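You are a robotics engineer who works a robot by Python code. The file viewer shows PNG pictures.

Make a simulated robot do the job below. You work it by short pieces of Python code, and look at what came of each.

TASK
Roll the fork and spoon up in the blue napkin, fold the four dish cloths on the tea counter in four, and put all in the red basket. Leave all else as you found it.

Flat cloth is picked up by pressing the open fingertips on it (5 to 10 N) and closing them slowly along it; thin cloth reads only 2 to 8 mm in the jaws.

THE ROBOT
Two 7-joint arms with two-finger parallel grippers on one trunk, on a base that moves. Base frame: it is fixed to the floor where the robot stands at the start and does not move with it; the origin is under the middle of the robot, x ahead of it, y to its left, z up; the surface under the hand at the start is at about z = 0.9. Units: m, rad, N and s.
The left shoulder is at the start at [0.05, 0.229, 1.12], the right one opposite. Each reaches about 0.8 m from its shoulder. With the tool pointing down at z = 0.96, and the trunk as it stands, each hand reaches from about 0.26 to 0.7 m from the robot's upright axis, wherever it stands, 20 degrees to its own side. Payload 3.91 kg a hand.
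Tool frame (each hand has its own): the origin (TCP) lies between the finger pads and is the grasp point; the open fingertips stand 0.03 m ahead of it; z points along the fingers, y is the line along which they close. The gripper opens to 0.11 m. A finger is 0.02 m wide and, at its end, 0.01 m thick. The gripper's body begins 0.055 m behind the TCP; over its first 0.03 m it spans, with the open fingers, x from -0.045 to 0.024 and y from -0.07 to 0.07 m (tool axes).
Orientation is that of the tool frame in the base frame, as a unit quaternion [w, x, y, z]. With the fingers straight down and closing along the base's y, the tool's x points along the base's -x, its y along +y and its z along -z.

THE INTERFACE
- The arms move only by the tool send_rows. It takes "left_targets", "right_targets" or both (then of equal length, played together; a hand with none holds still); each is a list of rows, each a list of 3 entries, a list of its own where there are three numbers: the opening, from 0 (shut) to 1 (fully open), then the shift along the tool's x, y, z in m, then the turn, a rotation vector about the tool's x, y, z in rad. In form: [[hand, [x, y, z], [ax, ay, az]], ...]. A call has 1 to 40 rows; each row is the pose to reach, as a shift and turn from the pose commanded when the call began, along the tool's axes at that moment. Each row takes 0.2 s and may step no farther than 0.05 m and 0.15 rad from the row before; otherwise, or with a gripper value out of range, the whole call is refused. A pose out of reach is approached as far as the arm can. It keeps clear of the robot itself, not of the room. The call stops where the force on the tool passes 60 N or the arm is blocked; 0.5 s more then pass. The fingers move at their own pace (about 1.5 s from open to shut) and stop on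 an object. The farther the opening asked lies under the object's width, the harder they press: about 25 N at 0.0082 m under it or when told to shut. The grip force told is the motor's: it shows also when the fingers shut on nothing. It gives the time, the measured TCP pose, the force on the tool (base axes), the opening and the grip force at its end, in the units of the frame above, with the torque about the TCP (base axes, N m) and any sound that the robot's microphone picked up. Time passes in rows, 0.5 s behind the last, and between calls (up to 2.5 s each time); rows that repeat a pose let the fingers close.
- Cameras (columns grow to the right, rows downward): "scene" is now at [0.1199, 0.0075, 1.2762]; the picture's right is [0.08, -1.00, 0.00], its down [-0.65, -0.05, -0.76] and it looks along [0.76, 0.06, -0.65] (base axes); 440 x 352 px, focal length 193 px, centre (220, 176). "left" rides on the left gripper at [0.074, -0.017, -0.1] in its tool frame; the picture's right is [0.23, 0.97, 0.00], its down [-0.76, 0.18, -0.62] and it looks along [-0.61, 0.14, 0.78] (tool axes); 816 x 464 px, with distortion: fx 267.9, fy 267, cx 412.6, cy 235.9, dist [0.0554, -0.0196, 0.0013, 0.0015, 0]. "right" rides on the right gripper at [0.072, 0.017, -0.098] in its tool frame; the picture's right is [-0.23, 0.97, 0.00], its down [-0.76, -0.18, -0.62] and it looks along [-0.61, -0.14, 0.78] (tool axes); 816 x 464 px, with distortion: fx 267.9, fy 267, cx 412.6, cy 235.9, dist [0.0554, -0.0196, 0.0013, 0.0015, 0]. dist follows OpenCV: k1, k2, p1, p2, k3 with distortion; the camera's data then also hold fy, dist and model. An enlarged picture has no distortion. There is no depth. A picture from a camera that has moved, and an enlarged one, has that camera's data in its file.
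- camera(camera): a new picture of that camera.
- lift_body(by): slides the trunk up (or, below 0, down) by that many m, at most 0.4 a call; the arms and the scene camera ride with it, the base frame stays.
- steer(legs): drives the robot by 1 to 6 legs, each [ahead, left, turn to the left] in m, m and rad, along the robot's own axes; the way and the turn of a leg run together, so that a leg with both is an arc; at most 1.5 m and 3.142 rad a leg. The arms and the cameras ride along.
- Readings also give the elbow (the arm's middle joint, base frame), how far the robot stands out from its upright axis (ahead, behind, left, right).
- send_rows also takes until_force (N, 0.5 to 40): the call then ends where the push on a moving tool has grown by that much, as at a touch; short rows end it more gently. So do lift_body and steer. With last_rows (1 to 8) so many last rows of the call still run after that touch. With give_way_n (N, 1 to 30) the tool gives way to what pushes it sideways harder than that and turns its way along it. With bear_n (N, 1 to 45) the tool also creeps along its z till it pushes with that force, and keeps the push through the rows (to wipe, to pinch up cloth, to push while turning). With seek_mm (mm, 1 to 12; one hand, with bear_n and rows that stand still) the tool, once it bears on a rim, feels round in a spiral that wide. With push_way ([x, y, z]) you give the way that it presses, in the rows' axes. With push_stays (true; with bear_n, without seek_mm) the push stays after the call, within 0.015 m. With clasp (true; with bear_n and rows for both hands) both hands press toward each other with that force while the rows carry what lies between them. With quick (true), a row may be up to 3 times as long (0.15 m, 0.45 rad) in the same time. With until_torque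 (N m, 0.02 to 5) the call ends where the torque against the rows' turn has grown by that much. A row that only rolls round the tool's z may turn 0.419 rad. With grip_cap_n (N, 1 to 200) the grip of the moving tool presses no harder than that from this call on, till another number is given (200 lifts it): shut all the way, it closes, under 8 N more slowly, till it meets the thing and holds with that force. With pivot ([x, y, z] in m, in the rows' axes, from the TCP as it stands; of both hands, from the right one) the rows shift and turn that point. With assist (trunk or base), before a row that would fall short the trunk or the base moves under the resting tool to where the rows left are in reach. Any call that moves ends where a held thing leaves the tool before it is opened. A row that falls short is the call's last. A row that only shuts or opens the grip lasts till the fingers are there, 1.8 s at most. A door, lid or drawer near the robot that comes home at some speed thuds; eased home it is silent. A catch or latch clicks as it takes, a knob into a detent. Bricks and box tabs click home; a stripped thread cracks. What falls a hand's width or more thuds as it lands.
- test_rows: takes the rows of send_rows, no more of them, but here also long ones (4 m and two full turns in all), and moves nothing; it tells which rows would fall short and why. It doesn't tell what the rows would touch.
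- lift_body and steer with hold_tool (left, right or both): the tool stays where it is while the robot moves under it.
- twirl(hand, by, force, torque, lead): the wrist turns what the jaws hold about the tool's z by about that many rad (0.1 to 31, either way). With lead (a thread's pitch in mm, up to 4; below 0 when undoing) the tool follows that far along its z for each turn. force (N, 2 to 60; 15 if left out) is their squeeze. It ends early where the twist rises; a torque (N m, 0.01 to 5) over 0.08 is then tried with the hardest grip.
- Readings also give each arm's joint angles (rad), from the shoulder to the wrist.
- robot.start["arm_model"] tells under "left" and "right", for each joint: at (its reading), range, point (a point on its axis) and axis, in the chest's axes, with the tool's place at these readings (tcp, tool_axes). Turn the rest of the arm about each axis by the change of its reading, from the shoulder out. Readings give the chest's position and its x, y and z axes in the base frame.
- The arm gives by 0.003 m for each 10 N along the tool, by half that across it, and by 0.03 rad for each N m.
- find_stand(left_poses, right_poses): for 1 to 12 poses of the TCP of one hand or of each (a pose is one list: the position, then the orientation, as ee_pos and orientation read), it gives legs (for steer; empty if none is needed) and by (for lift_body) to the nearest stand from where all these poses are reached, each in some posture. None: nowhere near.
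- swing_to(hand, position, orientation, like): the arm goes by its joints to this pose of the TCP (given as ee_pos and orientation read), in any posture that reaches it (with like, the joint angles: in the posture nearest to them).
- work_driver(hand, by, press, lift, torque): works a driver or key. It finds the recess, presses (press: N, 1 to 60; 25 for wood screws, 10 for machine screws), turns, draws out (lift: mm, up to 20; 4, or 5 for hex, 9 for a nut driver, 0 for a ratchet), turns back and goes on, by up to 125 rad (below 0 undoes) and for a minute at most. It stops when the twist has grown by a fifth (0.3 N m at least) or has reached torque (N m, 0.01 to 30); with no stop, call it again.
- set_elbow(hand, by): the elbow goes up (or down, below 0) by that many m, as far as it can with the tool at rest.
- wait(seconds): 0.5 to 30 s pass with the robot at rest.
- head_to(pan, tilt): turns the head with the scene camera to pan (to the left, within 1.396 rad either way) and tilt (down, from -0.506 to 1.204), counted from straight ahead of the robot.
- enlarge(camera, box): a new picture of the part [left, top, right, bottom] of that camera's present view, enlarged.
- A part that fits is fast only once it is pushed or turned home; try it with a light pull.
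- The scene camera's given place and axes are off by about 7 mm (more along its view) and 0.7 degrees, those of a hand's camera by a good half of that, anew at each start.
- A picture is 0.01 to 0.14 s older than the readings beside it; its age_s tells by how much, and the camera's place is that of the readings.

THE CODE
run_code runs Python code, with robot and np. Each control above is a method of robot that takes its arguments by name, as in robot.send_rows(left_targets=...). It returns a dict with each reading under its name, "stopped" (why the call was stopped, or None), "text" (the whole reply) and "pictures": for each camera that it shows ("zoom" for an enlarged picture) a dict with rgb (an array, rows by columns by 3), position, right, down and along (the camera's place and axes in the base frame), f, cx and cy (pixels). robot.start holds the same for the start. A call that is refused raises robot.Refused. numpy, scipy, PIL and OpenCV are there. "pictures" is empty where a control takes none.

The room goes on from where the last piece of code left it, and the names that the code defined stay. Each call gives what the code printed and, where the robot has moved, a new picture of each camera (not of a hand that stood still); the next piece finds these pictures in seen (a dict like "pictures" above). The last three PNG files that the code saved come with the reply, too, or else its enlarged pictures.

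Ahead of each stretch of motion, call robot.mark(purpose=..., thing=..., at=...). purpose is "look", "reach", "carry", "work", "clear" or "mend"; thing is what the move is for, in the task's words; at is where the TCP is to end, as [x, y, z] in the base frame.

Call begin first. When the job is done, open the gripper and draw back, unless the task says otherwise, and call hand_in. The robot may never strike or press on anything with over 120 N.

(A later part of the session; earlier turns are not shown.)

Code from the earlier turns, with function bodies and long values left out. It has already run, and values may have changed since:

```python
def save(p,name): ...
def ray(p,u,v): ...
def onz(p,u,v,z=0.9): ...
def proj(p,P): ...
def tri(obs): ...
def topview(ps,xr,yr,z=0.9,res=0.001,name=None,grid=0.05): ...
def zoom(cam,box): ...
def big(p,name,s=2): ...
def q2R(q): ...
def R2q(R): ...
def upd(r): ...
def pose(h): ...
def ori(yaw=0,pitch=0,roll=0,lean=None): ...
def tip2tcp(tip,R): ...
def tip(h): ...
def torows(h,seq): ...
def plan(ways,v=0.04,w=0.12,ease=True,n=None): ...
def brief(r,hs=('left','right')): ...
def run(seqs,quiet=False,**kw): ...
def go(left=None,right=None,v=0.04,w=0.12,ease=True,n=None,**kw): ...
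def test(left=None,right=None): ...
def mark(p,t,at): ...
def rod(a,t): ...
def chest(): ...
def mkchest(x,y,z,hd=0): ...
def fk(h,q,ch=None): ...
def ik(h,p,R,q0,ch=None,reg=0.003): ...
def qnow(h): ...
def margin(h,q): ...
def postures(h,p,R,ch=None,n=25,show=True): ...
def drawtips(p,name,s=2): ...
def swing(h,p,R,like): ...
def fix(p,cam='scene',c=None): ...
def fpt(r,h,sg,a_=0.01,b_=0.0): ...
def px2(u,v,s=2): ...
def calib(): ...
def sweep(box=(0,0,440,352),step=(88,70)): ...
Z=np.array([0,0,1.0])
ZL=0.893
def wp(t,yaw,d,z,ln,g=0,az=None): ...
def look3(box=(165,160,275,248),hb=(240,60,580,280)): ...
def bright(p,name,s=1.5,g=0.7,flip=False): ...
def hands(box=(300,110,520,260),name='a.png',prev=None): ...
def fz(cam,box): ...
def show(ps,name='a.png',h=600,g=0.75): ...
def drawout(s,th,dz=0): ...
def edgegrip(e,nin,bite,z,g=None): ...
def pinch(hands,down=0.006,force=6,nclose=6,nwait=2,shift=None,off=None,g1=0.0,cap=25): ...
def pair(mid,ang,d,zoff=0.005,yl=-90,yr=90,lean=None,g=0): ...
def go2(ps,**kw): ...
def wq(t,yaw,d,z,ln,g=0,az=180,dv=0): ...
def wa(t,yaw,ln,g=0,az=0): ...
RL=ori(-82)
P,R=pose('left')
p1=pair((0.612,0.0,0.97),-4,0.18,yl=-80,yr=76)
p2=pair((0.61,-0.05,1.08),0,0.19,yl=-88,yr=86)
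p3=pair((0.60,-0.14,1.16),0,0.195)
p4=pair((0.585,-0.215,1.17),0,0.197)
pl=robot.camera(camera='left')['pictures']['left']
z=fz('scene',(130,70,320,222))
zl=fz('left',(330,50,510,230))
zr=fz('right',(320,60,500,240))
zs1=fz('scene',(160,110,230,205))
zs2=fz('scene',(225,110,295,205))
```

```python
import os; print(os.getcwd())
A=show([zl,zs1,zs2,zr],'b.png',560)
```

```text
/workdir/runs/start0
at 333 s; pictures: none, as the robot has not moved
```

View /workdir/runs/start0/b.png

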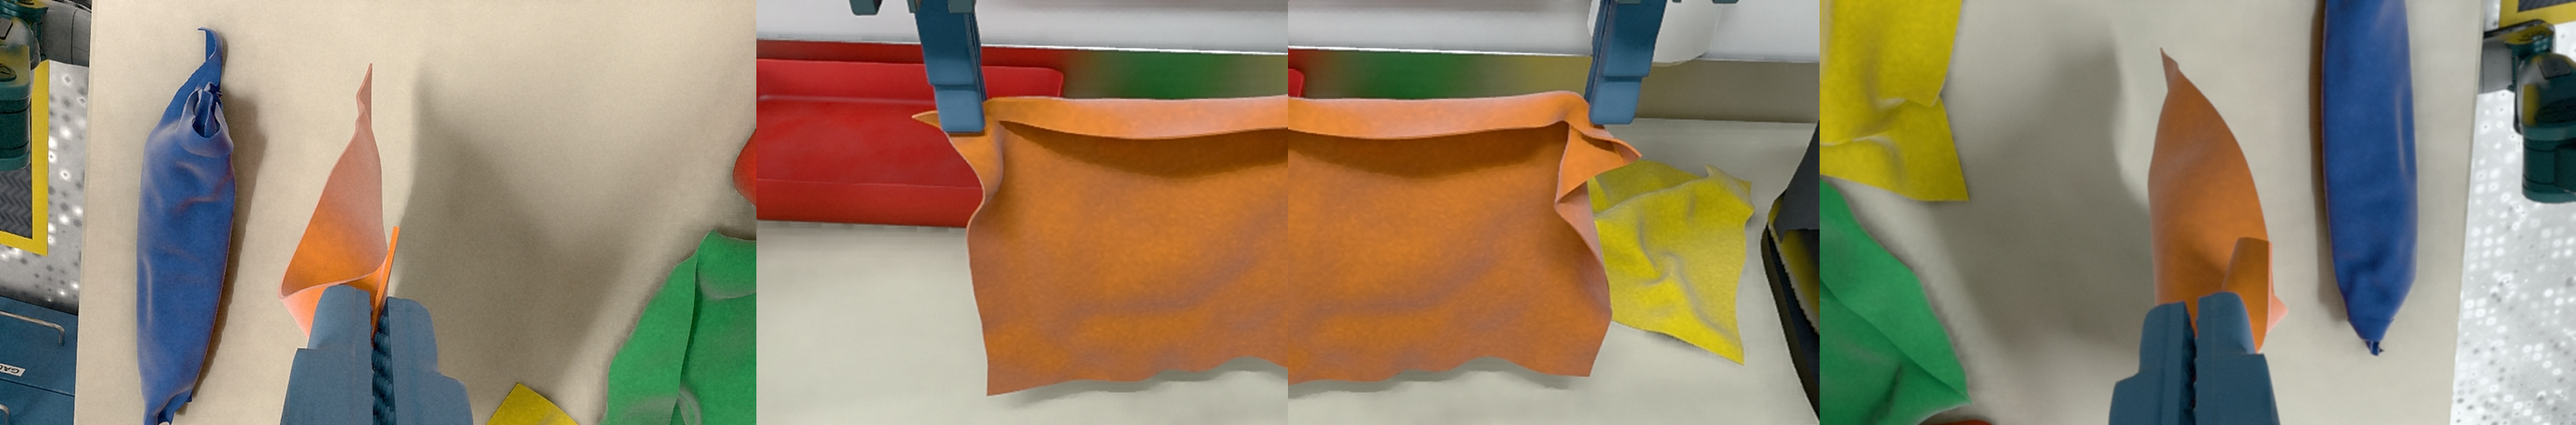

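```python
s=3392/2576
B=lambda u,v:A(u*s,v*s)
print('BL',tri([B(371,64),B(988,395)]))
print('BR',tri([B(2162,48),B(1590,376)]))
print('TL',tri([B(397,228),B(912,116)]))
print('TR',tri([B(2268,240),B(1641,157)]))
print(tip('left'),tip('right'))
```

```text
BL (array([ 0.5845953 , -0.09984484,  0.94375687]), [np.float64(0.002532471442124071), np.float64(0.0025324714421241282)])
BR (array([ 0.59537385, -0.34544215,  0.9548844 ]), [np.float64(0.0016016743902034745), np.float64(0.0016016743902034641)])
TL (array([ 0.58519318, -0.09170466,  1.16998227]), [np.float64(0.0004625399512336891), np.float64(0.0004625399512337198)])
TR (array([ 0.56551937, -0.32751671,  1.16176328]), [np.float64(0.00032944955001997384), np.float64(0.0003294495500200809)])
[ 0.5848     -0.11691513  1.16750012] [ 0.58495763 -0.31305757  1.17470006]
at 333 s; pictures: none, as the robot has not moved
```

```python
ym=-0.215
mark('work','orange dish cloth, first fold',[0.725,ym,1.03])
ps_=[pair((0.555,ym,1.135),0,0.198),pair((0.575,ym,1.105),0,0.198),pair((0.63,ym,1.07),0,0.198,lean=(0,2)),pair((0.685,ym,1.03),0,0.198,lean=(0,5)),pair((0.728,ym,0.998),0,0.198,lean=(0,8))]
print(test([p[0] for p in ps_],[p[1] for p in ps_])['text'])
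r=go2(ps_,v=0.02)
z=fz('scene',(160,130,300,242))
zl=robot.camera(camera='left')['pictures']['left']; 
A=show([z],'a.png',800)
```

```text
every row is in reach
every row is in reach
t=336.1 stopped=None
 left tcp [ 0.7232 -0.1164  1.0278] tip [ 0.7272 -0.1164  0.9981] F [0.0, -0.4, 0.2] w 0.0024 gf 25.1 elbow [0.475, 0.0838, 1.2441] q [ 1.49  0.24 -1.61  1.04  1.44 -1.39 -0.76]
 right tcp [ 0.7244 -0.3141  1.0333] tip [ 0.7286 -0.3141  1.0036] F [0.8, 1.0, 0.7] w 0.0016 gf 24.9 elbow [0.469, -0.508, 1.2401] q [ 1.48  0.32 -1.56  1.09  1.4  -1.41 -0.79]
  | left joints allow a turn about the tool's z of: [2.094, -3.84] right joints allow a turn about the tool's z of: [3.84, -2.094]
at 336 s; pictures: scene, right, left, a.png
```

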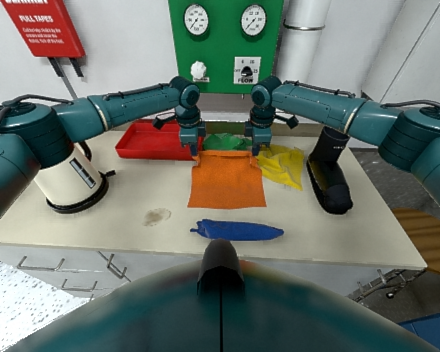

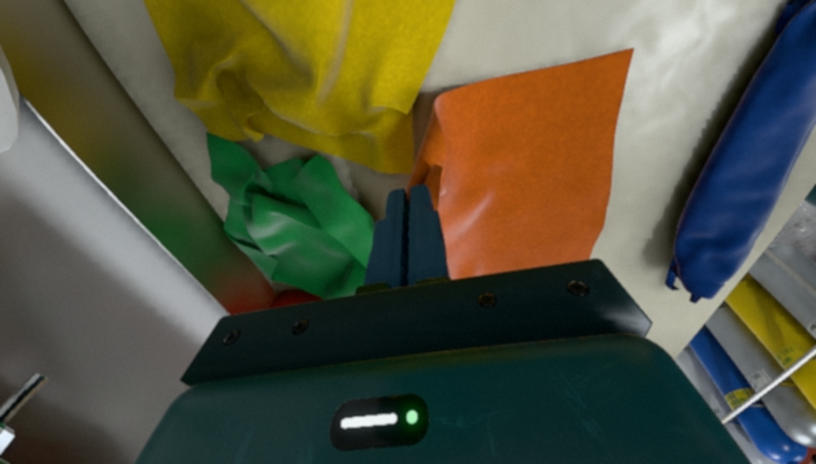

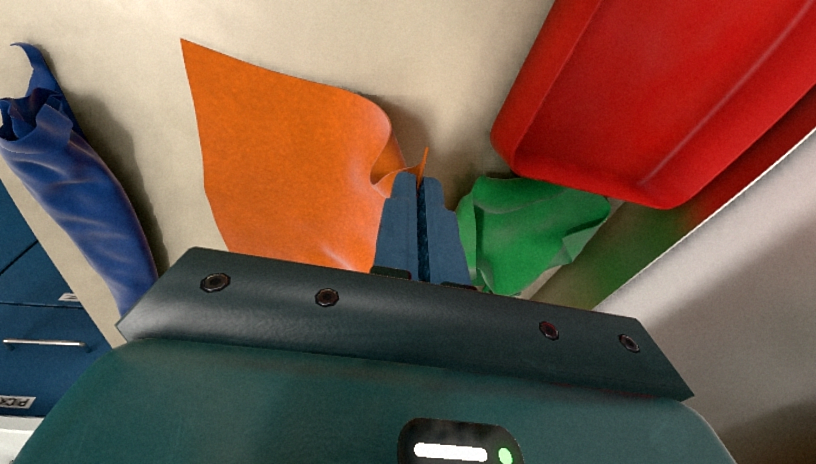

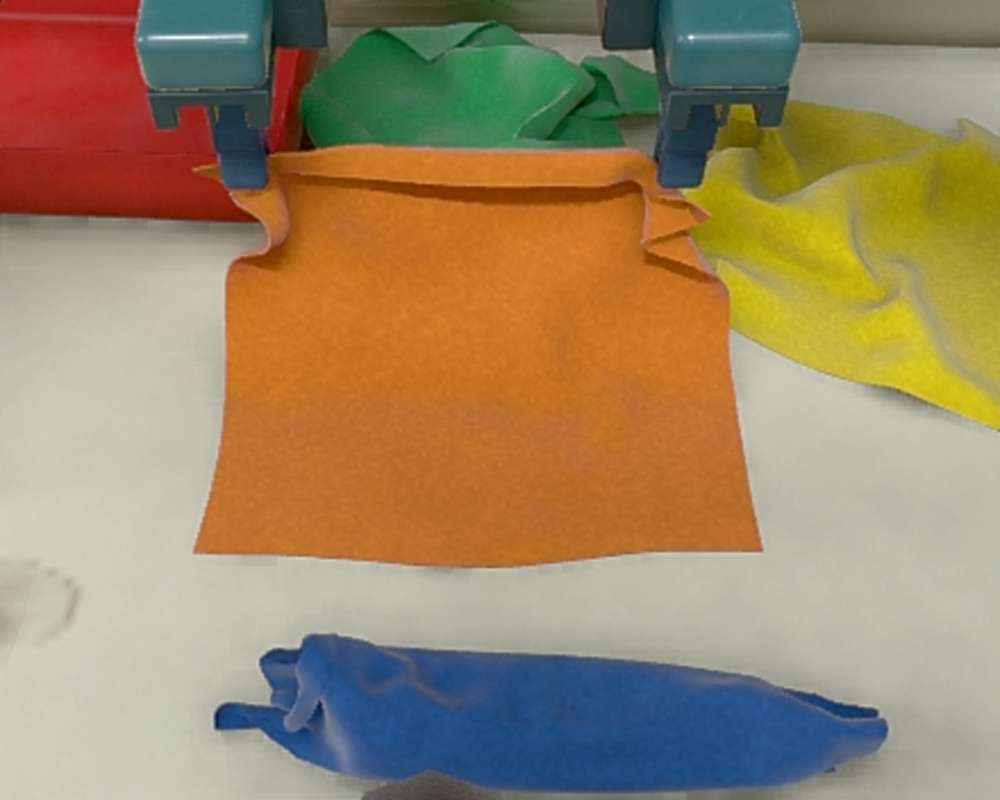

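```python
for uv in [(194,552),(480,567),(762,550),(225,410),(735,400)]:
    print(uv,onz(*A(*uv),0.895).round(4))
pl=fix(seen['left'],'left'); pr=fix(seen['right'],'right')
print(onz(pl,181,39,0.895),onz(pr,633,48,0.895))
print(tri([(pl,181,39),A(194,552)]),tri([(pr,633,48),A(762,550)]))
```

```text
(194, 552) [ 0.5855 -0.0957  0.895 ]
(480, 567) [ 0.5779 -0.2243  0.895 ]
(762, 550) [ 0.5873 -0.3519  0.895 ]
(225, 410) [ 0.6688 -0.1012  0.895 ]
(735, 400) [ 0.6761 -0.3533  0.895 ]
[ 0.58196079 -0.09047254  0.895     ] [ 0.58969211 -0.34354567  0.895     ]
(array([ 0.58355856, -0.09313027,  0.8963415 ]), [np.float64(0.0030761048909168295), np.float64(0.00307610489091677)]) (array([ 0.58837224, -0.34767153,  0.89585373]), [np.float64(0.004313364023887238), np.float64(0.004313364023887196)])
at 336 s; pictures: none, as the robot has not moved
```

```python
ym=-0.2185
mark('work','orange dish cloth, first fold',[0.59,ym,0.945])
ps_=[pair((0.695,ym,0.998),0,0.199,lean=(0,13)),pair((0.655,ym,0.98),0,0.2,lean=(0,20)),pair((0.62,ym,0.947),0,0.2,lean=(0,27)),pair((0.603,ym,0.922),0,0.2,lean=(0,30))]
print(test([p[0] for p in ps_],[p[1] for p in ps_])['text'])
r=go2(ps_,v=0.02)
z=fz('scene',(165,140,285,236))
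A=show([z],'a.png',800); _=hands(name='b.png',box=(280,60,560,270))
```

```text
every row is in reach
every row is in reach
t=338.6 stopped=None
 left tcp [ 0.5879 -0.1186  0.9472] tip [ 0.603  -0.1188  0.9213] F [-0.2, -0.2, 0.3] w 0.0024 gf 24.5 elbow [0.4432, 0.1631, 1.2072] q [ 1.37  0.51 -1.86  1.9   0.71 -1.25  0.07]
 right tcp [ 0.5878 -0.3182  0.9527] tip [ 0.6028 -0.3183  0.9267] F [1.7, 2.1, 1.0] w 0.0016 gf 25.3 elbow [0.4209, -0.598, 1.1991] q [ 1.31  0.64 -1.78  1.96  0.69 -1.26 -0.03]
  | left joints allow a turn about the tool's z of: [3.665, -4.189] right joints allow a turn about the tool's z of: [4.189, -3.491]
at 339 s; pictures: scene, right, left, a.png, b.png
```

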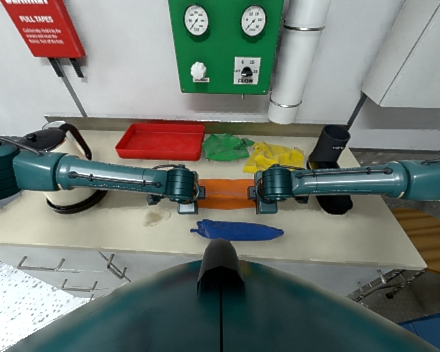

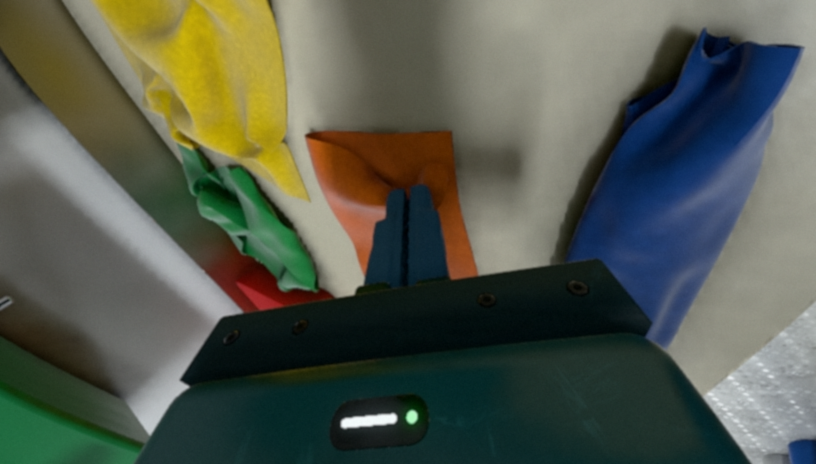

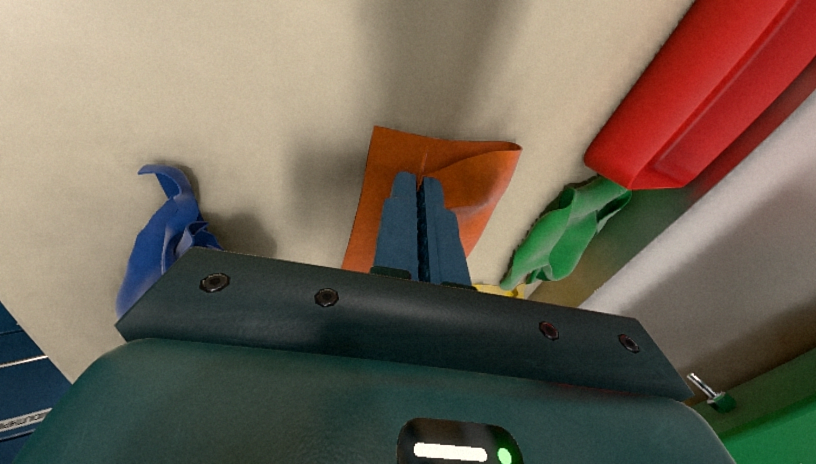

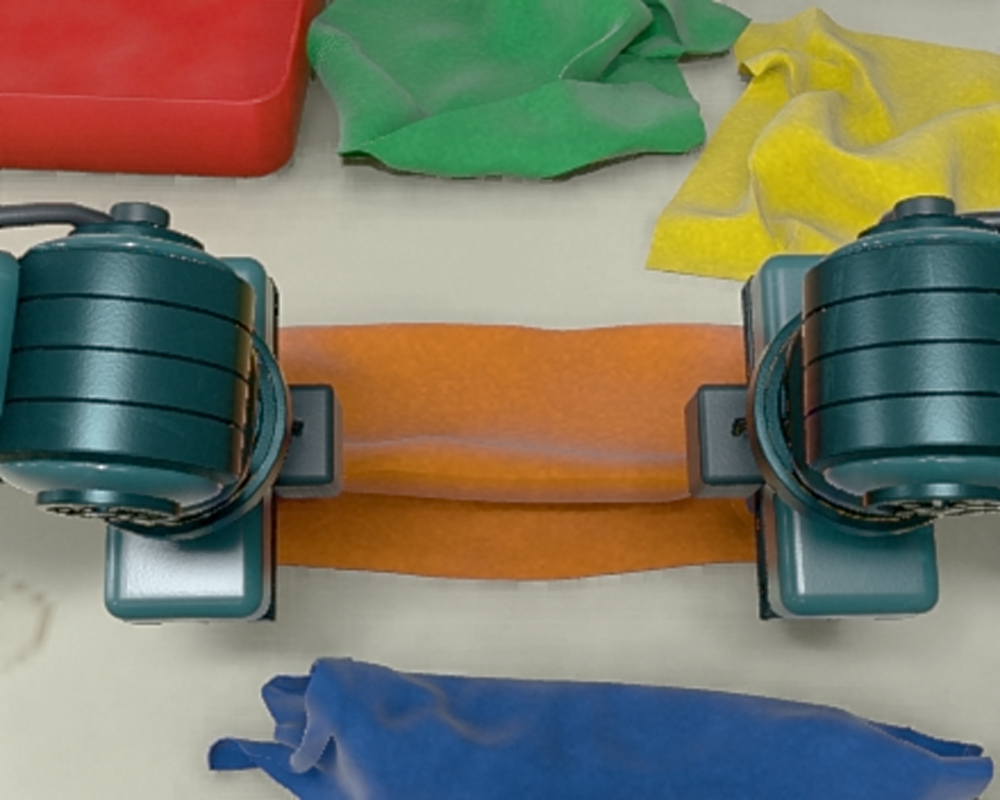

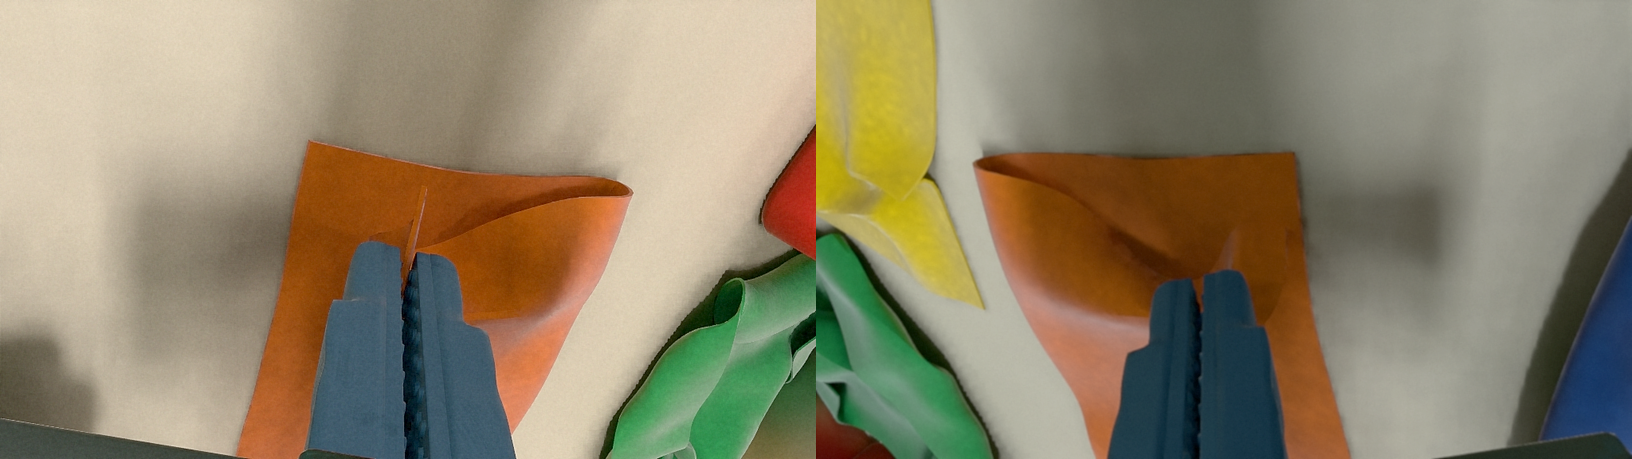

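```python
zl=fz('left',(360,115,480,215)); zr=fz('right',(350,120,470,220))
A2=show([zl,zr],'b.png',520,g=0.55)
for uv in [(480,325),(560,330),(700,327),(520,502),(520,578),(300,565),(740,563)]:
    print(uv,onz(*A(*uv),0.897).round(4),onz(*A(*uv),0.915).round(4))
```

```text
(480, 325) [ 0.7083 -0.2107  0.897 ] [ 0.6919 -0.2103  0.915 ]
(560, 330) [ 0.7055 -0.2456  0.897 ] [ 0.6891 -0.244   0.915 ]
(700, 327) [ 0.7075 -0.307   0.897 ] [ 0.691  -0.3033  0.915 ]
(520, 502) [ 0.6131 -0.2257  0.897 ] [ 0.5999 -0.2248  0.915 ]
(520, 578) [ 0.5774 -0.2247  0.897 ] [ 0.5655 -0.2239  0.915 ]
(300, 565) [ 0.5831 -0.1403  0.897 ] [ 0.571  -0.1424  0.915 ]
(740, 563) [ 0.5844 -0.3097  0.897 ] [ 0.5723 -0.3059  0.915 ]
at 339 s; pictures: b.png
```

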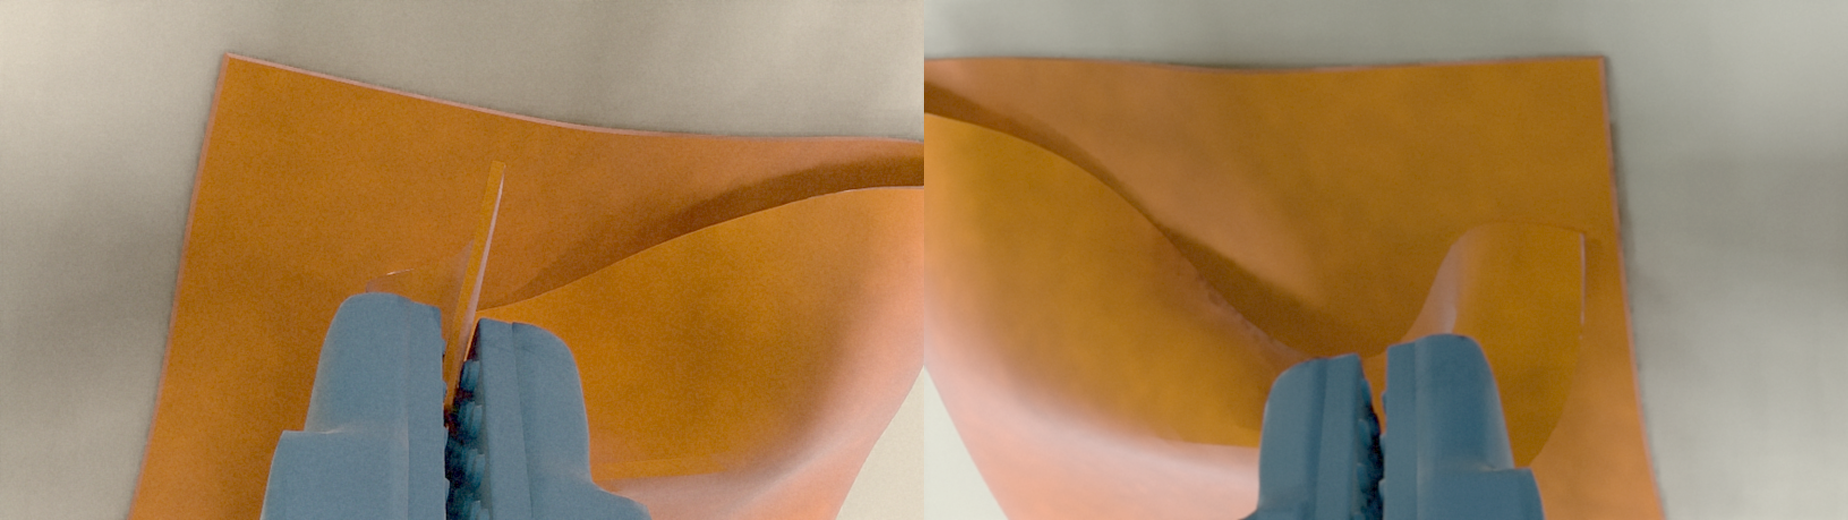

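```python
ps_=[pair((0.582,ym,0.924),0,0.204,lean=(0,31)),pair((0.585,ym,0.913),0,0.206,lean=(0,31)),pair((0.594,ym,0.907),0,0.206,lean=(0,31))]
r=go2(ps_,v=0.012)
z=fz('scene',(165,140,285,236))
A=show([z],'a.png',800); _=hands(name='b.png',box=(280,60,560,270))
```

```text
t=340.1 stopped=None
 left tcp [ 0.5781 -0.1163  0.9333] tip [ 0.5936 -0.1165  0.9076] F [-0.6, -2.8, 0.5] w 0.0024 gf 25.1 elbow [0.4401, 0.165, 1.1971] q [ 1.33  0.52 -1.88  1.92  0.64 -1.25  0.1 ]
 right tcp [ 0.5782 -0.3207  0.9375] tip [ 0.5936 -0.3206  0.9118] F [1.4, 4.7, 2.0] w 0.0016 gf 24.7 elbow [0.4159, -0.602, 1.189] q [ 1.27  0.65 -1.8   1.98  0.61 -1.25  0.  ]
  | left joints allow a turn about the tool's z of: [3.665, -4.014] right joints allow a turn about the tool's z of: [4.189, -3.491]
at 340 s; pictures: scene, right, left, a.png, b.png
```

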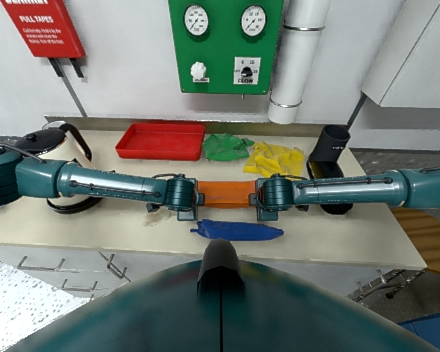

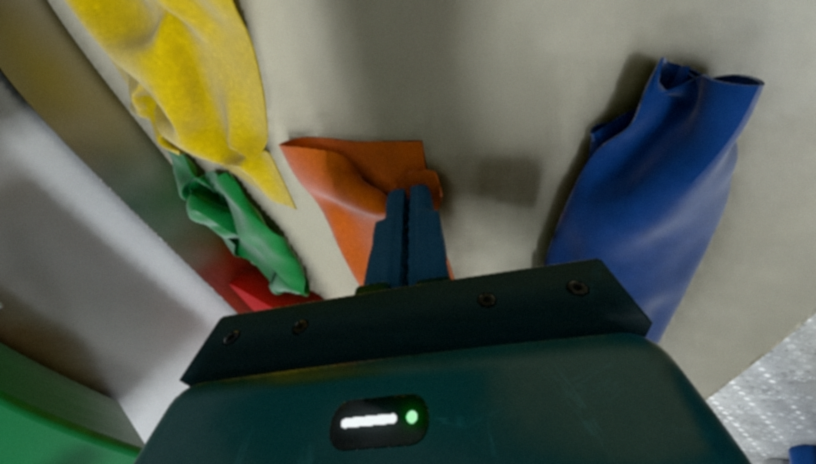

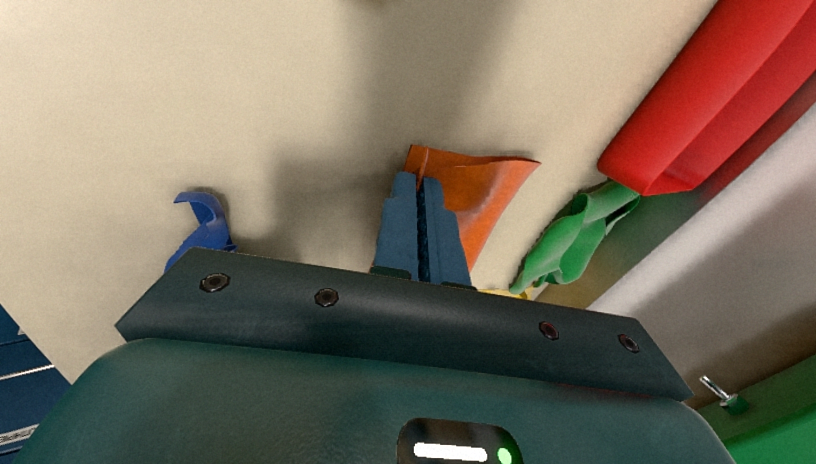

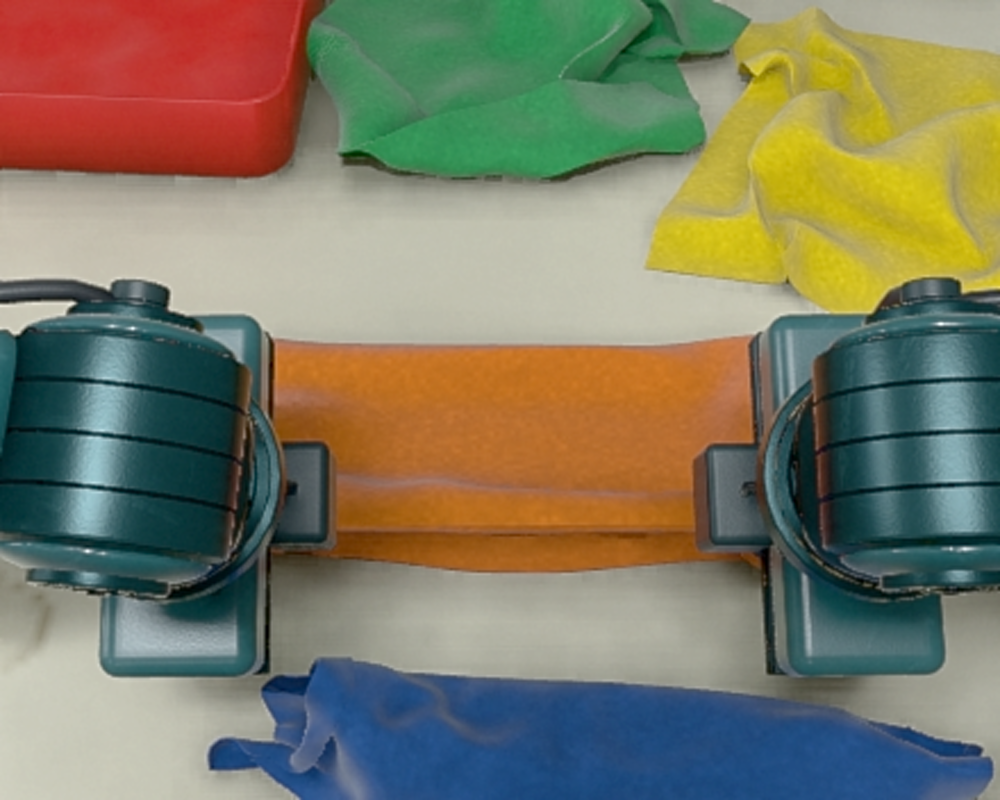

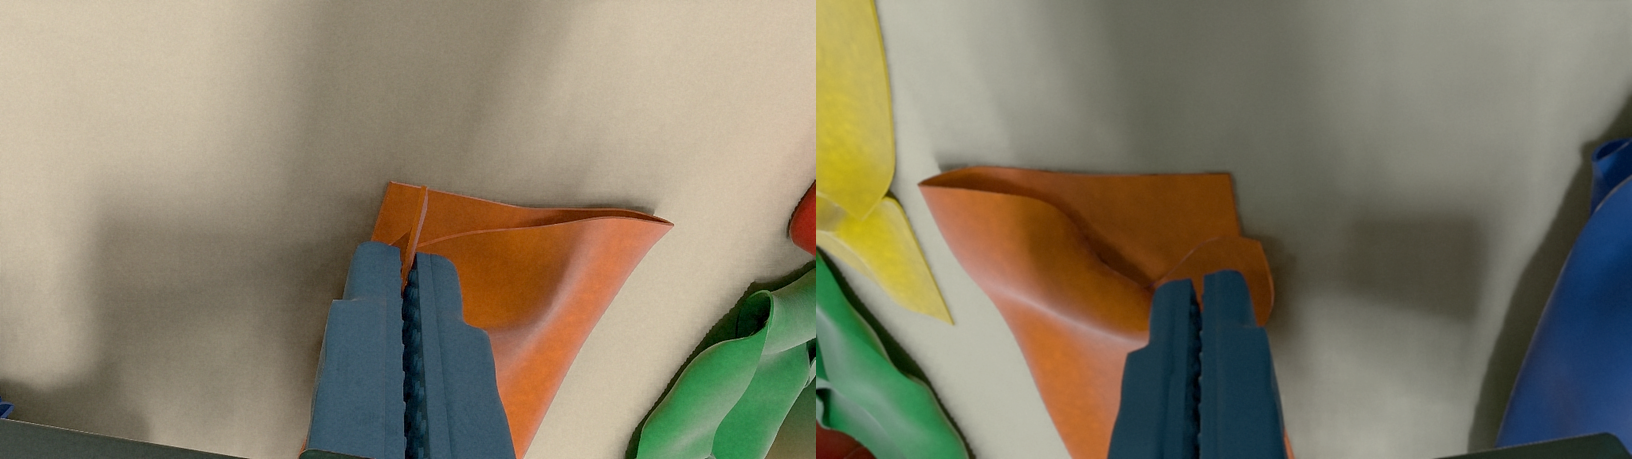

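```python
mark('clear','orange dish cloth',[0.58,-0.08,1.02])
a=pair((0.594,ym,0.909),0,0.203,lean=(0,31),g=0.08)
b=pair((0.588,ym,0.916),0,0.205,lean=(0,31),g=0.2)
c=pair((0.572,ym,0.945),0,0.22,lean=(0,28),g=0.3)
r=run({'left':[a[0],a[0],b[0]],'right':[a[1],a[1],b[1]]},quiet=True) if False else None
Rl=ori(-55,lean=(0,10)); Rr=ori(85,lean=(0,12))
seq=plan({'left':[b[0],c[0],(tip2tcp([0.585,-0.09,1.0],Rl),Rl,0.4)],'right':[b[1],c[1],(tip2tcp([0.585,-0.40,1.01],Rr),Rr,0.3)]},v=[0.008,0.02,0.035])
seq['left']=[a[0],a[0]]+seq['left']; seq['right']=[a[1],a[1]]+seq['right']
seq={h:[(p,R,max(g,0.08)) for p,R,g in s_] for h,s_ in seq.items()}
r=run(seq)
z=fz('scene',(165,140,285,236))
A=show([z],'a.png',800); _=hands(name='b.png',box=(250,60,590,300))
```

```text
t=342.8 stopped=None
 left tcp [ 0.5805 -0.0898  1.0297] tip [ 0.5857 -0.0897  1.0002] F [-0.3, -0.1, 0.1] w 0.0439 gf 0.0 elbow [0.435, 0.1879, 1.2352] q [ 1.44  0.6  -1.58  1.85  1.28 -1.47  0.31]
 right tcp [ 0.5785 -0.401   1.0397] tip [ 0.585  -0.401   1.0104] F [1.3, 1.4, 1.1] w 0.0327 gf 0.1 elbow [0.3819, -0.656, 1.254] q [ 1.5   0.88 -1.64  1.97  1.29 -1.38 -0.36]
  | left joints allow a turn about the tool's z of: [3.316, -2.793] right joints allow a turn about the tool's z of: [3.491, -2.618]
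at 343 s; pictures: scene, right, left, a.png, b.png
```

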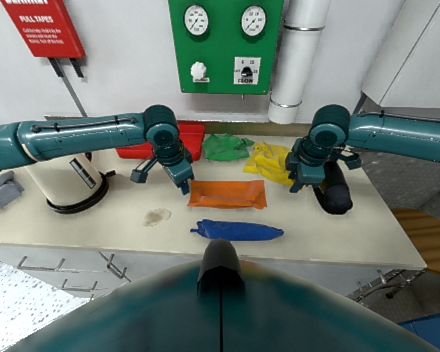

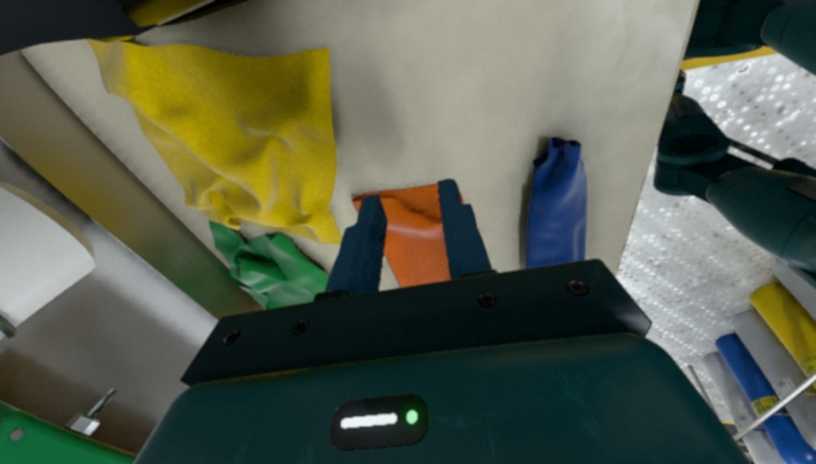

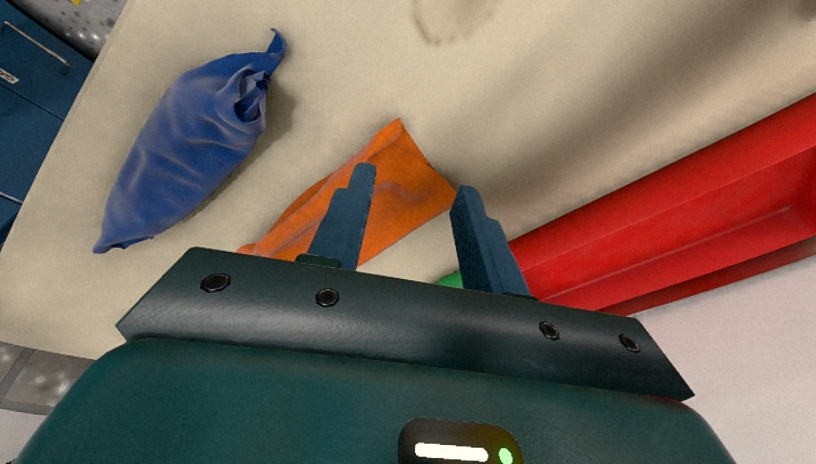

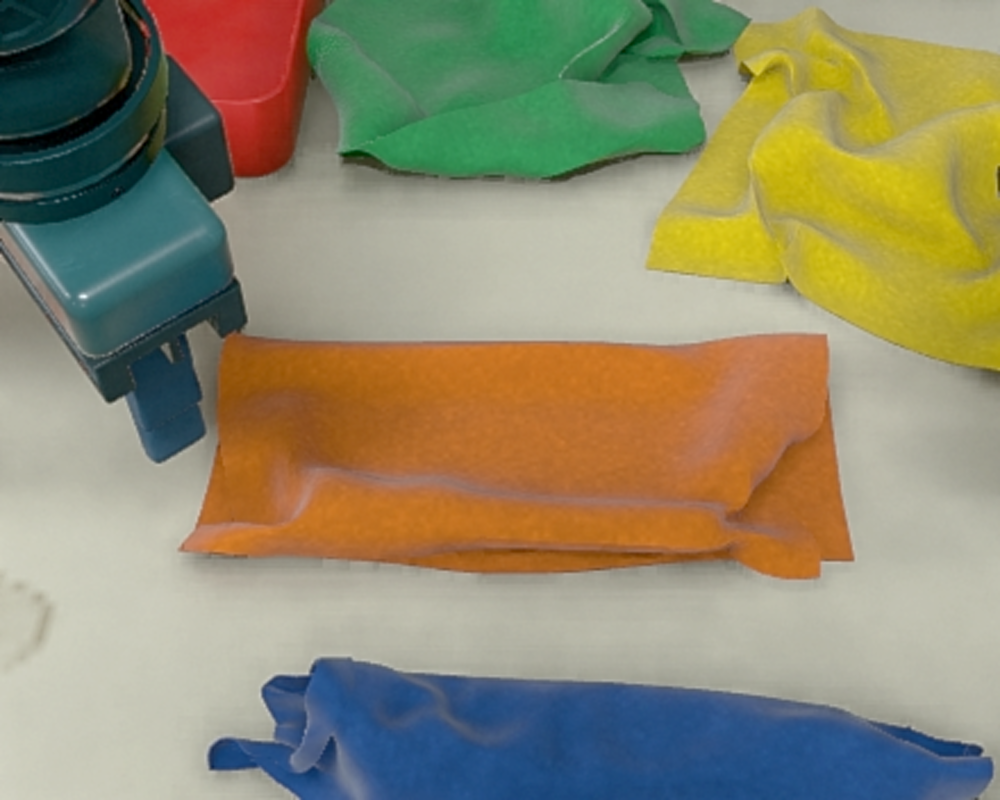

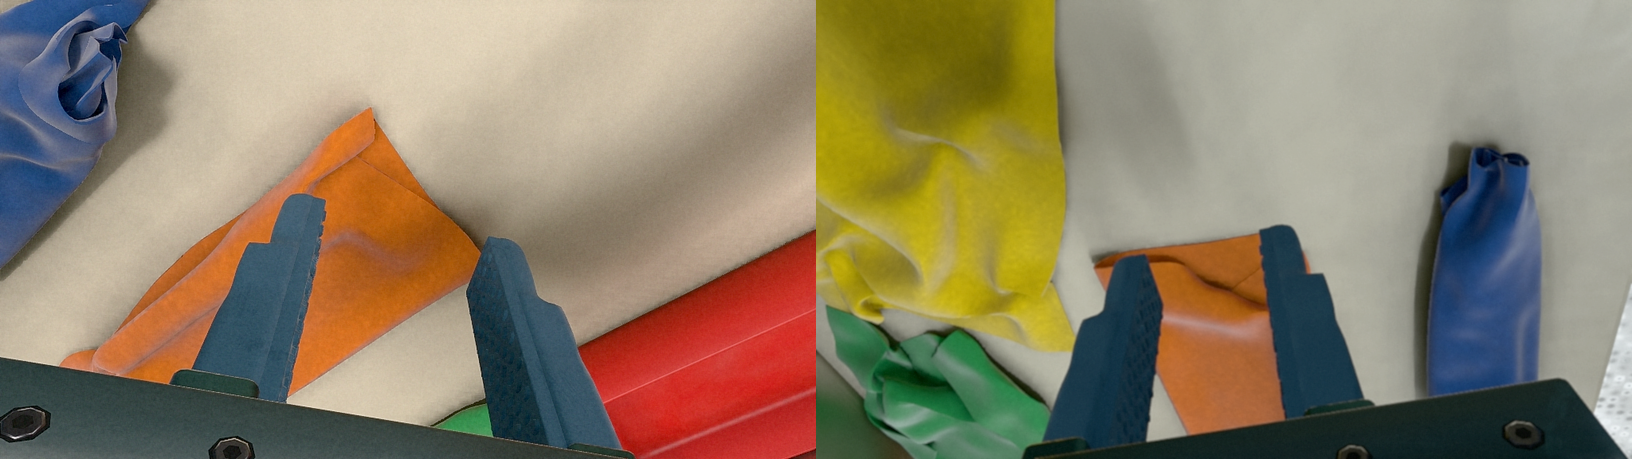

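```python
ps=sweep((176,160,290,230),step=(60,48))
topview(ps,(0.54,0.76),(-0.39,-0.06),z=0.897,res=0.00025,name='top.png',grid=0.02)
z1=fz('scene',(235,180,275,214)); z2=fz('scene',(182,180,222,214))
_=show([z2,z1],'b.png',500,g=0.65)
```

```text
at 343 s; pictures: top.png, b.png
```

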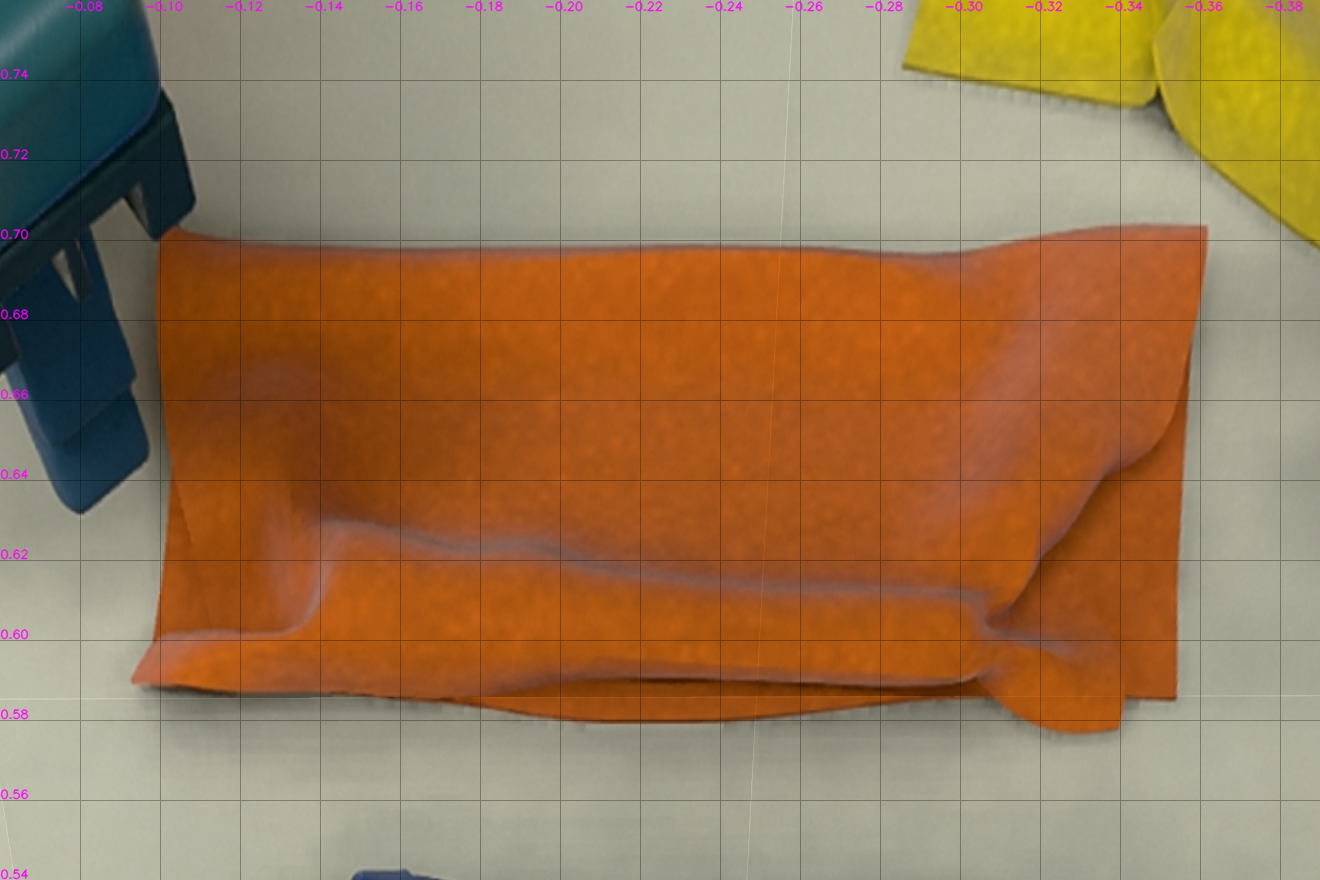

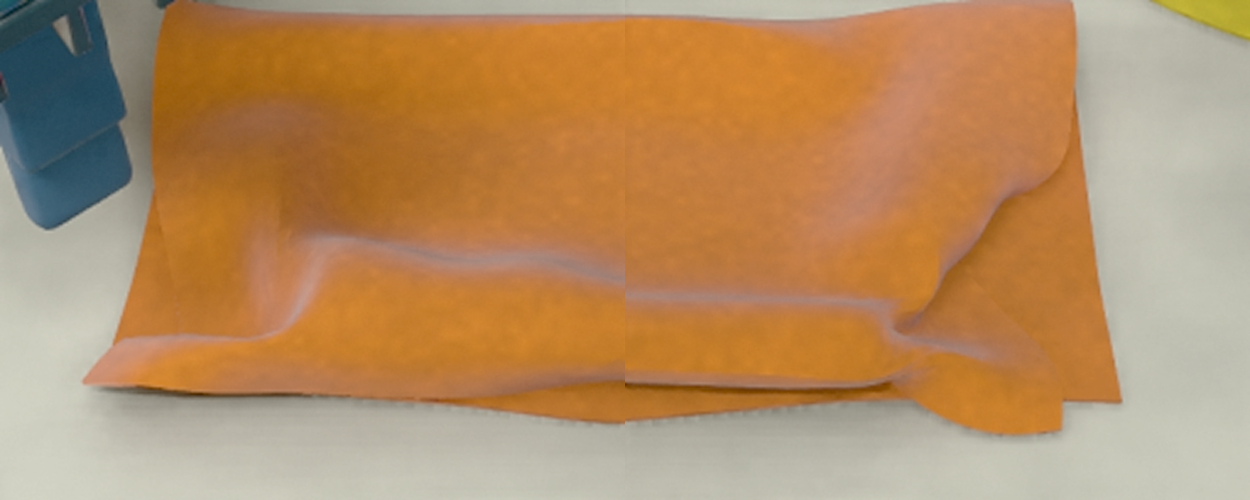

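```python
c=np.array([0.645,-0.2275,ZL]); RL=ori(0); g=0.052/0.11
mark('reach','orange dish cloth, middle of the strip',tip2tcp(c,RL))
R1=ori(-20,lean=(0,4))
w_=[(tip2tcp([0.63,-0.19,0.965],R1),R1,g),(tip2tcp(c+0.03*Z,RL),RL,g),(tip2tcp(c+0.012*Z,RL),RL,g)]
print(test(w_,None)['text'])
r=go(left=w_,v=[0.04,0.03,0.02])
pl=fz('left',(260,80,560,290))
r=pinch(['left'],force=7,nclose=10,nwait=2)
pl2=fz('left',(260,80,560,290))
A=show([pl,pl2],'a.png',500,g=0.65)
```

```text
every row is in reach
every row is in reach
t=345.2 stopped=None
 left tcp [ 0.6446 -0.2273  0.9338] tip [ 0.6447 -0.2271  0.9038] F [-0.4, 0.0, 0.3] w 0.0529 gf 0.0 elbow [0.4661, 0.008, 1.1779] q [ 1.27 -0.   -1.57  0.97  1.31 -1.41  0.99]
  | left joints allow a turn about the tool's z of: [4.014, -2.094]
t=351.6 stopped=None
 left tcp [ 0.6453 -0.2277  0.9265] tip [ 0.6453 -0.2275  0.8965] F [-0.1, 0.9, 7.1] w 0.0022 gf 25.0 elbow [0.465, 0.0038, 1.1731] q [ 1.25 -0.02 -1.56  0.94  1.3  -1.4   0.97]
  | left joints allow a turn about the tool's z of: [3.84, -2.094]
at 352 s; pictures: scene, left, a.png
```

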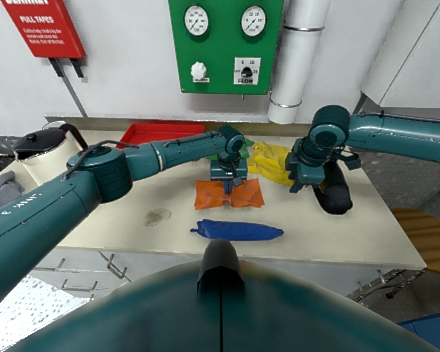

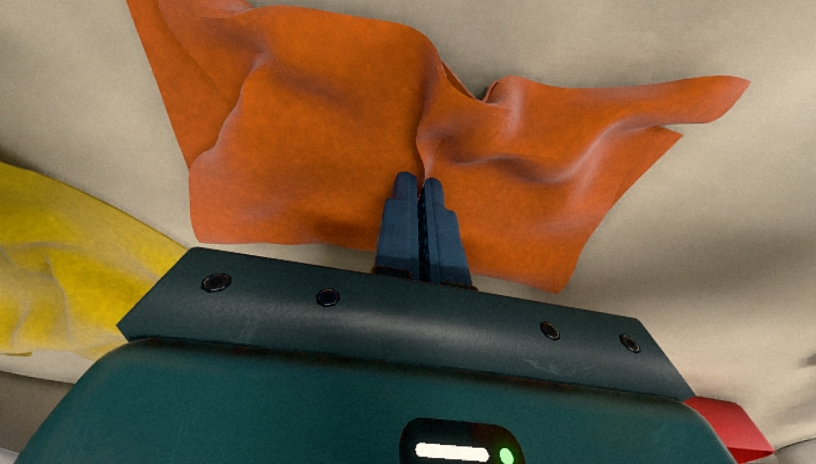

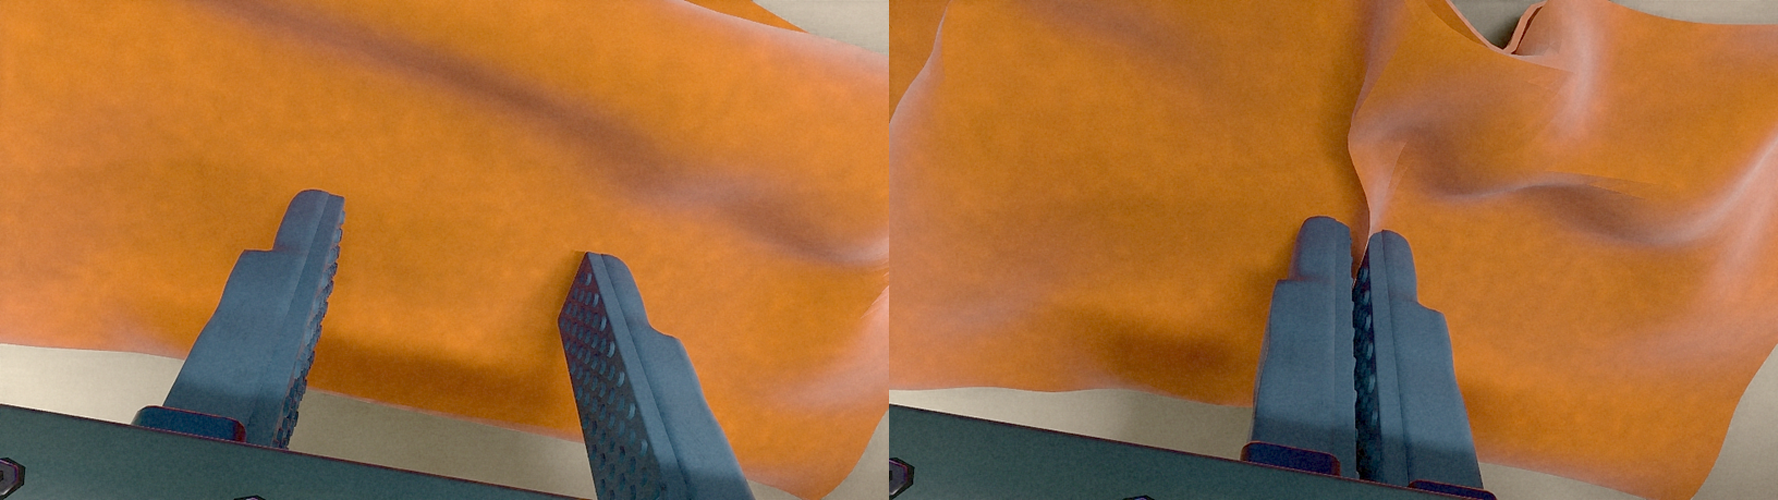

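```python
mark('work','orange dish cloth, second fold',[0.645,-0.20,1.07])
R1=ori(-15)
r=go(left=[(tip2tcp([0.645,-0.2275,0.96],RL),RL,0),(tip2tcp([0.648,-0.215,1.04],R1),R1,0)],v=[0.02,0.03])
z=fz('scene',(170,120,290,216)); pl=fz('left',(260,60,560,270)); pr=robot.camera(camera='right')['pictures']['right']
A=show([z,pl],'a.png',600,g=0.65)
```

```text
t=353.5 stopped=None
 left tcp [ 0.6477 -0.2143  1.0664] tip [ 0.6478 -0.2143  1.0364] F [-0.4, -0.2, 0.0] w 0.0022 gf 24.7 elbow [0.48, 0.035, 1.2399] q [ 1.47  0.08 -1.44  1.14  1.43 -1.63  0.78]
  | left joints allow a turn about the tool's z of: [3.665, -2.269]
at 354 s; pictures: scene, left, a.png
```

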